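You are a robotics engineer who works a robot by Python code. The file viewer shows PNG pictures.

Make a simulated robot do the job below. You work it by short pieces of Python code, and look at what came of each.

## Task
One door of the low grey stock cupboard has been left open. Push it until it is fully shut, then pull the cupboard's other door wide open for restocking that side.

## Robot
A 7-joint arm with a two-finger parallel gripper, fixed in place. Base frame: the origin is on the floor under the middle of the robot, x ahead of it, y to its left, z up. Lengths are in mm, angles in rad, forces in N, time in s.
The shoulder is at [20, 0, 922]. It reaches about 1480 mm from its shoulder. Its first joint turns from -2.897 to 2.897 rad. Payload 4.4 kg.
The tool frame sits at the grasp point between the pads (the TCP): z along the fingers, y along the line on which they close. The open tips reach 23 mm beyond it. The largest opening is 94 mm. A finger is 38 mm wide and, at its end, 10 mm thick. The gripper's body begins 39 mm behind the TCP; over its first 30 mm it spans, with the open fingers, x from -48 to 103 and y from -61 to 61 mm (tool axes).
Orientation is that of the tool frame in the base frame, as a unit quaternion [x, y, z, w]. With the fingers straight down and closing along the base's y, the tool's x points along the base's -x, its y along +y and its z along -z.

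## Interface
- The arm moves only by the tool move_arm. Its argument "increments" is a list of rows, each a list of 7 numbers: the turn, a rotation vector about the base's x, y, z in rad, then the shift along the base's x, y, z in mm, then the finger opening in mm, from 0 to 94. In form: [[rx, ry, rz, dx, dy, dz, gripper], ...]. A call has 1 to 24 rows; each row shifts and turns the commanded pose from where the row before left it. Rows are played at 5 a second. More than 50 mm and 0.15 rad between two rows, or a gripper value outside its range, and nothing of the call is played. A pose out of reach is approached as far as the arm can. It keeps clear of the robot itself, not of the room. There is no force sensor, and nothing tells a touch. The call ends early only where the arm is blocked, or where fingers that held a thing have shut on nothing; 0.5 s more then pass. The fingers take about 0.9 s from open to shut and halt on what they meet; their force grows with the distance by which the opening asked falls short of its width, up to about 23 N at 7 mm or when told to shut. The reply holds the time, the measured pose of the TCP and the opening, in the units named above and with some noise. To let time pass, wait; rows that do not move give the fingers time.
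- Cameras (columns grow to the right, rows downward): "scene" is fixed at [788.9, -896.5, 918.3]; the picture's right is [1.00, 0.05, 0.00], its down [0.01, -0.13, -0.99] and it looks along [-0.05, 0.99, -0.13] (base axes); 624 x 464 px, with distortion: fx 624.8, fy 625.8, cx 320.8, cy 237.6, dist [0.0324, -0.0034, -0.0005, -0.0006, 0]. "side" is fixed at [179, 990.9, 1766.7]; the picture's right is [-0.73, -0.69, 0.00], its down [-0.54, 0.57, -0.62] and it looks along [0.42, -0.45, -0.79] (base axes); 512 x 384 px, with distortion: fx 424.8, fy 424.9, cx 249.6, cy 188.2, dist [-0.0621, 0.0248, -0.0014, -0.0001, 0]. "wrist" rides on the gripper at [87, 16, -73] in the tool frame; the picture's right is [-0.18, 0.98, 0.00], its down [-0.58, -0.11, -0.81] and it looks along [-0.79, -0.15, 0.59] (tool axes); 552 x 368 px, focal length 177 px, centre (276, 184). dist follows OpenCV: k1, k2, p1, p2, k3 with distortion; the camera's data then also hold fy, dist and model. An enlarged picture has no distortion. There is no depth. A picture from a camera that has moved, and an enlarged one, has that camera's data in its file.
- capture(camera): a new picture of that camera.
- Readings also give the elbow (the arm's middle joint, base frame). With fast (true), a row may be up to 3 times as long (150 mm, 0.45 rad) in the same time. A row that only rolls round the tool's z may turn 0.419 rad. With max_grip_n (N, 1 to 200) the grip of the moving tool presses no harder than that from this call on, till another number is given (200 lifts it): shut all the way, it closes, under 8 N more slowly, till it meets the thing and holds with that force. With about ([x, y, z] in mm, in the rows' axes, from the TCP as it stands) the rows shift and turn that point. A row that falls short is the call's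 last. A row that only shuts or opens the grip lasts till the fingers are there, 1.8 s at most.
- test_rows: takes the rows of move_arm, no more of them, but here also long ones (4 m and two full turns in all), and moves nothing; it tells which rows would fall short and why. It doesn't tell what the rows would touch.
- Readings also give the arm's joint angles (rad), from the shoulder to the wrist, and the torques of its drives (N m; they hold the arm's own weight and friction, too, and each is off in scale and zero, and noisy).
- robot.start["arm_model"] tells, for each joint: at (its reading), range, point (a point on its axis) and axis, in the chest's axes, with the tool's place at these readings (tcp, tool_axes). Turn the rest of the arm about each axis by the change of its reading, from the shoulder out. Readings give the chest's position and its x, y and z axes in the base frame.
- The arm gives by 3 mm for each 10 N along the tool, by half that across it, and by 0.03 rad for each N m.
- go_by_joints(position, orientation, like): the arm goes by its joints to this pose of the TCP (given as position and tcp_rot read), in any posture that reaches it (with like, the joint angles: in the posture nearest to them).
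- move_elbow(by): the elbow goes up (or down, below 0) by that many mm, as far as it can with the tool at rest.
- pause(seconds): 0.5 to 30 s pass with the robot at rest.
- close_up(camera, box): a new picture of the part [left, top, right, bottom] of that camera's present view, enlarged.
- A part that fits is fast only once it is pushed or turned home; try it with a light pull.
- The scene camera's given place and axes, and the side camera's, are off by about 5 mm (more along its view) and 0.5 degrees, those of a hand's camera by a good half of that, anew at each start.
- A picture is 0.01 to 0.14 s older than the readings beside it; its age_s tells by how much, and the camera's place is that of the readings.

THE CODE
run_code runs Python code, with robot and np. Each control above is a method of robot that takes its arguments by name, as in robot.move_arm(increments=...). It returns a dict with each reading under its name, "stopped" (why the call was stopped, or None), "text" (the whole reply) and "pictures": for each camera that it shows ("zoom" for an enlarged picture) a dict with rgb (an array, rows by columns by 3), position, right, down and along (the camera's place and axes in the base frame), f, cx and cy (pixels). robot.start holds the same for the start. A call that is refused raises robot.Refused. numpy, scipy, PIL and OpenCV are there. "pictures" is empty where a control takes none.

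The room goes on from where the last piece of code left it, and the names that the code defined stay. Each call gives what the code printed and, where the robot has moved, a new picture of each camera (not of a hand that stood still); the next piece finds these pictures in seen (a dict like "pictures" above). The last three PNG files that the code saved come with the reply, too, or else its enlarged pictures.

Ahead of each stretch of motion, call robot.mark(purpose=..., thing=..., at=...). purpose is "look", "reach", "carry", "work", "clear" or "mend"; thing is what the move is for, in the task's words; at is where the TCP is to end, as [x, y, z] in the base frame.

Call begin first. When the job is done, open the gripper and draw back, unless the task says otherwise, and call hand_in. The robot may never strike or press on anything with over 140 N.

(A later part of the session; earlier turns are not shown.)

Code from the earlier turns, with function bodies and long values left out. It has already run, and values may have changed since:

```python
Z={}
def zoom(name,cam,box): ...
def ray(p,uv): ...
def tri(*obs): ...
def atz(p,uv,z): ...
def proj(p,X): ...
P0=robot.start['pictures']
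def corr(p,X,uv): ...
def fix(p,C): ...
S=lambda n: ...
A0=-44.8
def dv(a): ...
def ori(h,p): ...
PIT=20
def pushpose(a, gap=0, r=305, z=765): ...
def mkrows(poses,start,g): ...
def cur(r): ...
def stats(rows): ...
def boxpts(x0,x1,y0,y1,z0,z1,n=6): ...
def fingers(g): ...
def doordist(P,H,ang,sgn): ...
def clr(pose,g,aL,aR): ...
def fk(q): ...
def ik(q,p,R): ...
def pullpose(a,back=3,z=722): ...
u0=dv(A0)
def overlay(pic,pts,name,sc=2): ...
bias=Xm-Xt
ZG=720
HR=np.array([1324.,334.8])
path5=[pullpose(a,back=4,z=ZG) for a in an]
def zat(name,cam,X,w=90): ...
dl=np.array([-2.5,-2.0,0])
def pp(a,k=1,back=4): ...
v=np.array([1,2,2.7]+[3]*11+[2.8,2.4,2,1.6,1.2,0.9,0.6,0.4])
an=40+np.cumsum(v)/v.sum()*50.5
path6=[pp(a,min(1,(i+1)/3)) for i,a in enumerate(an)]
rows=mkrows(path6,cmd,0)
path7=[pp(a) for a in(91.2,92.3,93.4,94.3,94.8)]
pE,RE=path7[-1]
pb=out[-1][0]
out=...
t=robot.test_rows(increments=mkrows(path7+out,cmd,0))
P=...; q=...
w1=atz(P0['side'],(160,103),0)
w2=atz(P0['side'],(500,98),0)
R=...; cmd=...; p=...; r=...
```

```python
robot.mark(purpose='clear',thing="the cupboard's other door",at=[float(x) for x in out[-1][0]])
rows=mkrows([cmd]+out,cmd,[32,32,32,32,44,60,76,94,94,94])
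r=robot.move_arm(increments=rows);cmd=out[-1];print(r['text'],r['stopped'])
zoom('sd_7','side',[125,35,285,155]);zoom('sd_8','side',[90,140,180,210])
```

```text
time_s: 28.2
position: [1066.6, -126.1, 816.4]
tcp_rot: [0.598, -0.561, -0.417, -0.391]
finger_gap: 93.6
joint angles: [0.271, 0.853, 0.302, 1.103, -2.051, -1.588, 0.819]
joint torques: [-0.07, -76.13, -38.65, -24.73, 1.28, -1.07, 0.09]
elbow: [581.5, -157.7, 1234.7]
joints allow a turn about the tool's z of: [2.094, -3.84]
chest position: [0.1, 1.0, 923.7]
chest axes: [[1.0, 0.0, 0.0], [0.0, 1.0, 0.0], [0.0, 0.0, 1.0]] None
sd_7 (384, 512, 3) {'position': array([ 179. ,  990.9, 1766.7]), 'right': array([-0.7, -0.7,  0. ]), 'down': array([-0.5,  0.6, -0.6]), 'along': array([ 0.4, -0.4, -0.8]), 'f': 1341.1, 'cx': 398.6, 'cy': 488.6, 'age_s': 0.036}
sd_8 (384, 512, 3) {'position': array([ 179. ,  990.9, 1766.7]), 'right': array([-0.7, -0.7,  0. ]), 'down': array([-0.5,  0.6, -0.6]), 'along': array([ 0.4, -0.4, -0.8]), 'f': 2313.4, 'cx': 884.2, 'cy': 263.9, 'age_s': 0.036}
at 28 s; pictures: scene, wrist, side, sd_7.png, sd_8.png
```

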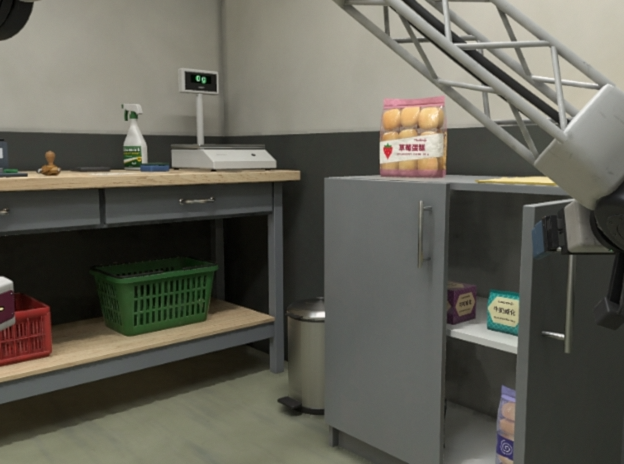

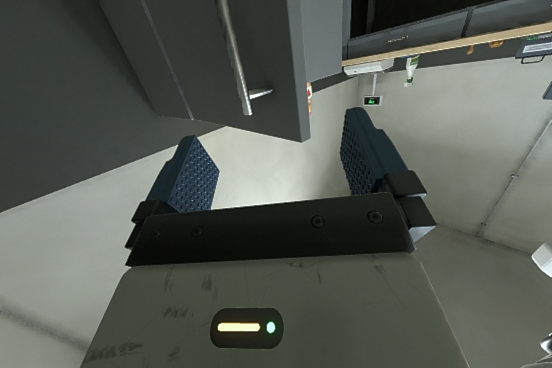

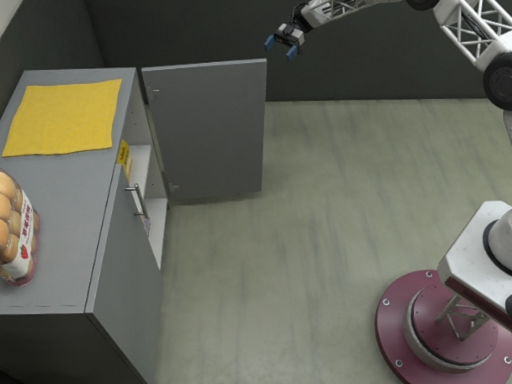

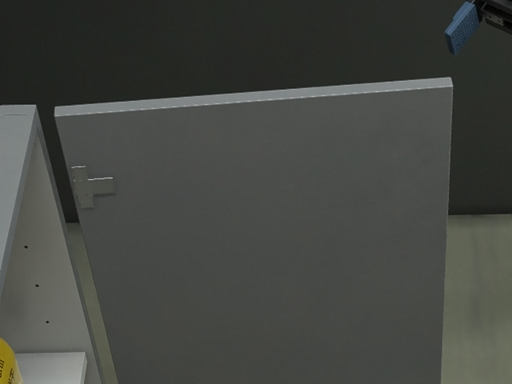

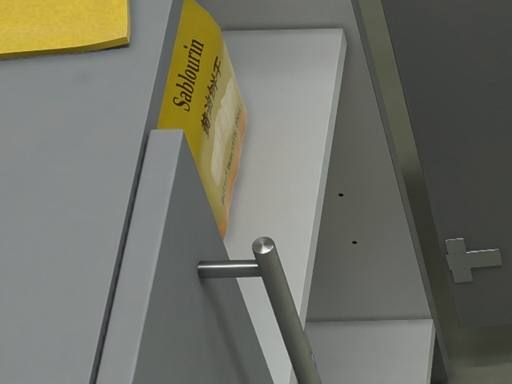

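```python
a=atz(S('sd_7'),(55,116),849);b=atz(S('sd_7'),(453,86),849);d=b-a
print('right door',(np.degrees(np.arctan2(d[1],d[0]))-(A0+180))%360,np.linalg.norm(d))
print('left handle',atz(S('sd_8'),(263,245),806))
old=Z['sd_7']['rgb'].astype(int);zoom('sd_9','side',[125,35,285,155]);print(np.abs(old-Z['sd_9']['rgb']).mean())
```

```text
right door 95.13484647392374 446.1393623342552
left handle [942.3 661.3 806. ]
sd_9 (384, 512, 3) {'position': array([ 179. ,  990.9, 1766.7]), 'right': array([-0.7, -0.7,  0. ]), 'down': array([-0.5,  0.6, -0.6]), 'along': array([ 0.4, -0.4, -0.8]), 'f': 1341.1, 'cx': 398.6, 'cy': 488.6, 'age_s': 0.036}
0.8008694118923612
at 28 s; pictures: sd_9.png
```

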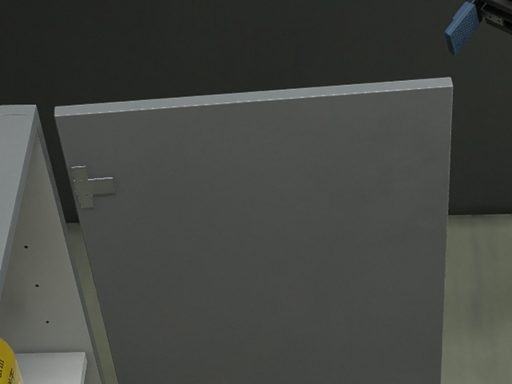

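Request:
hand_in()

```text
Handed in.
```

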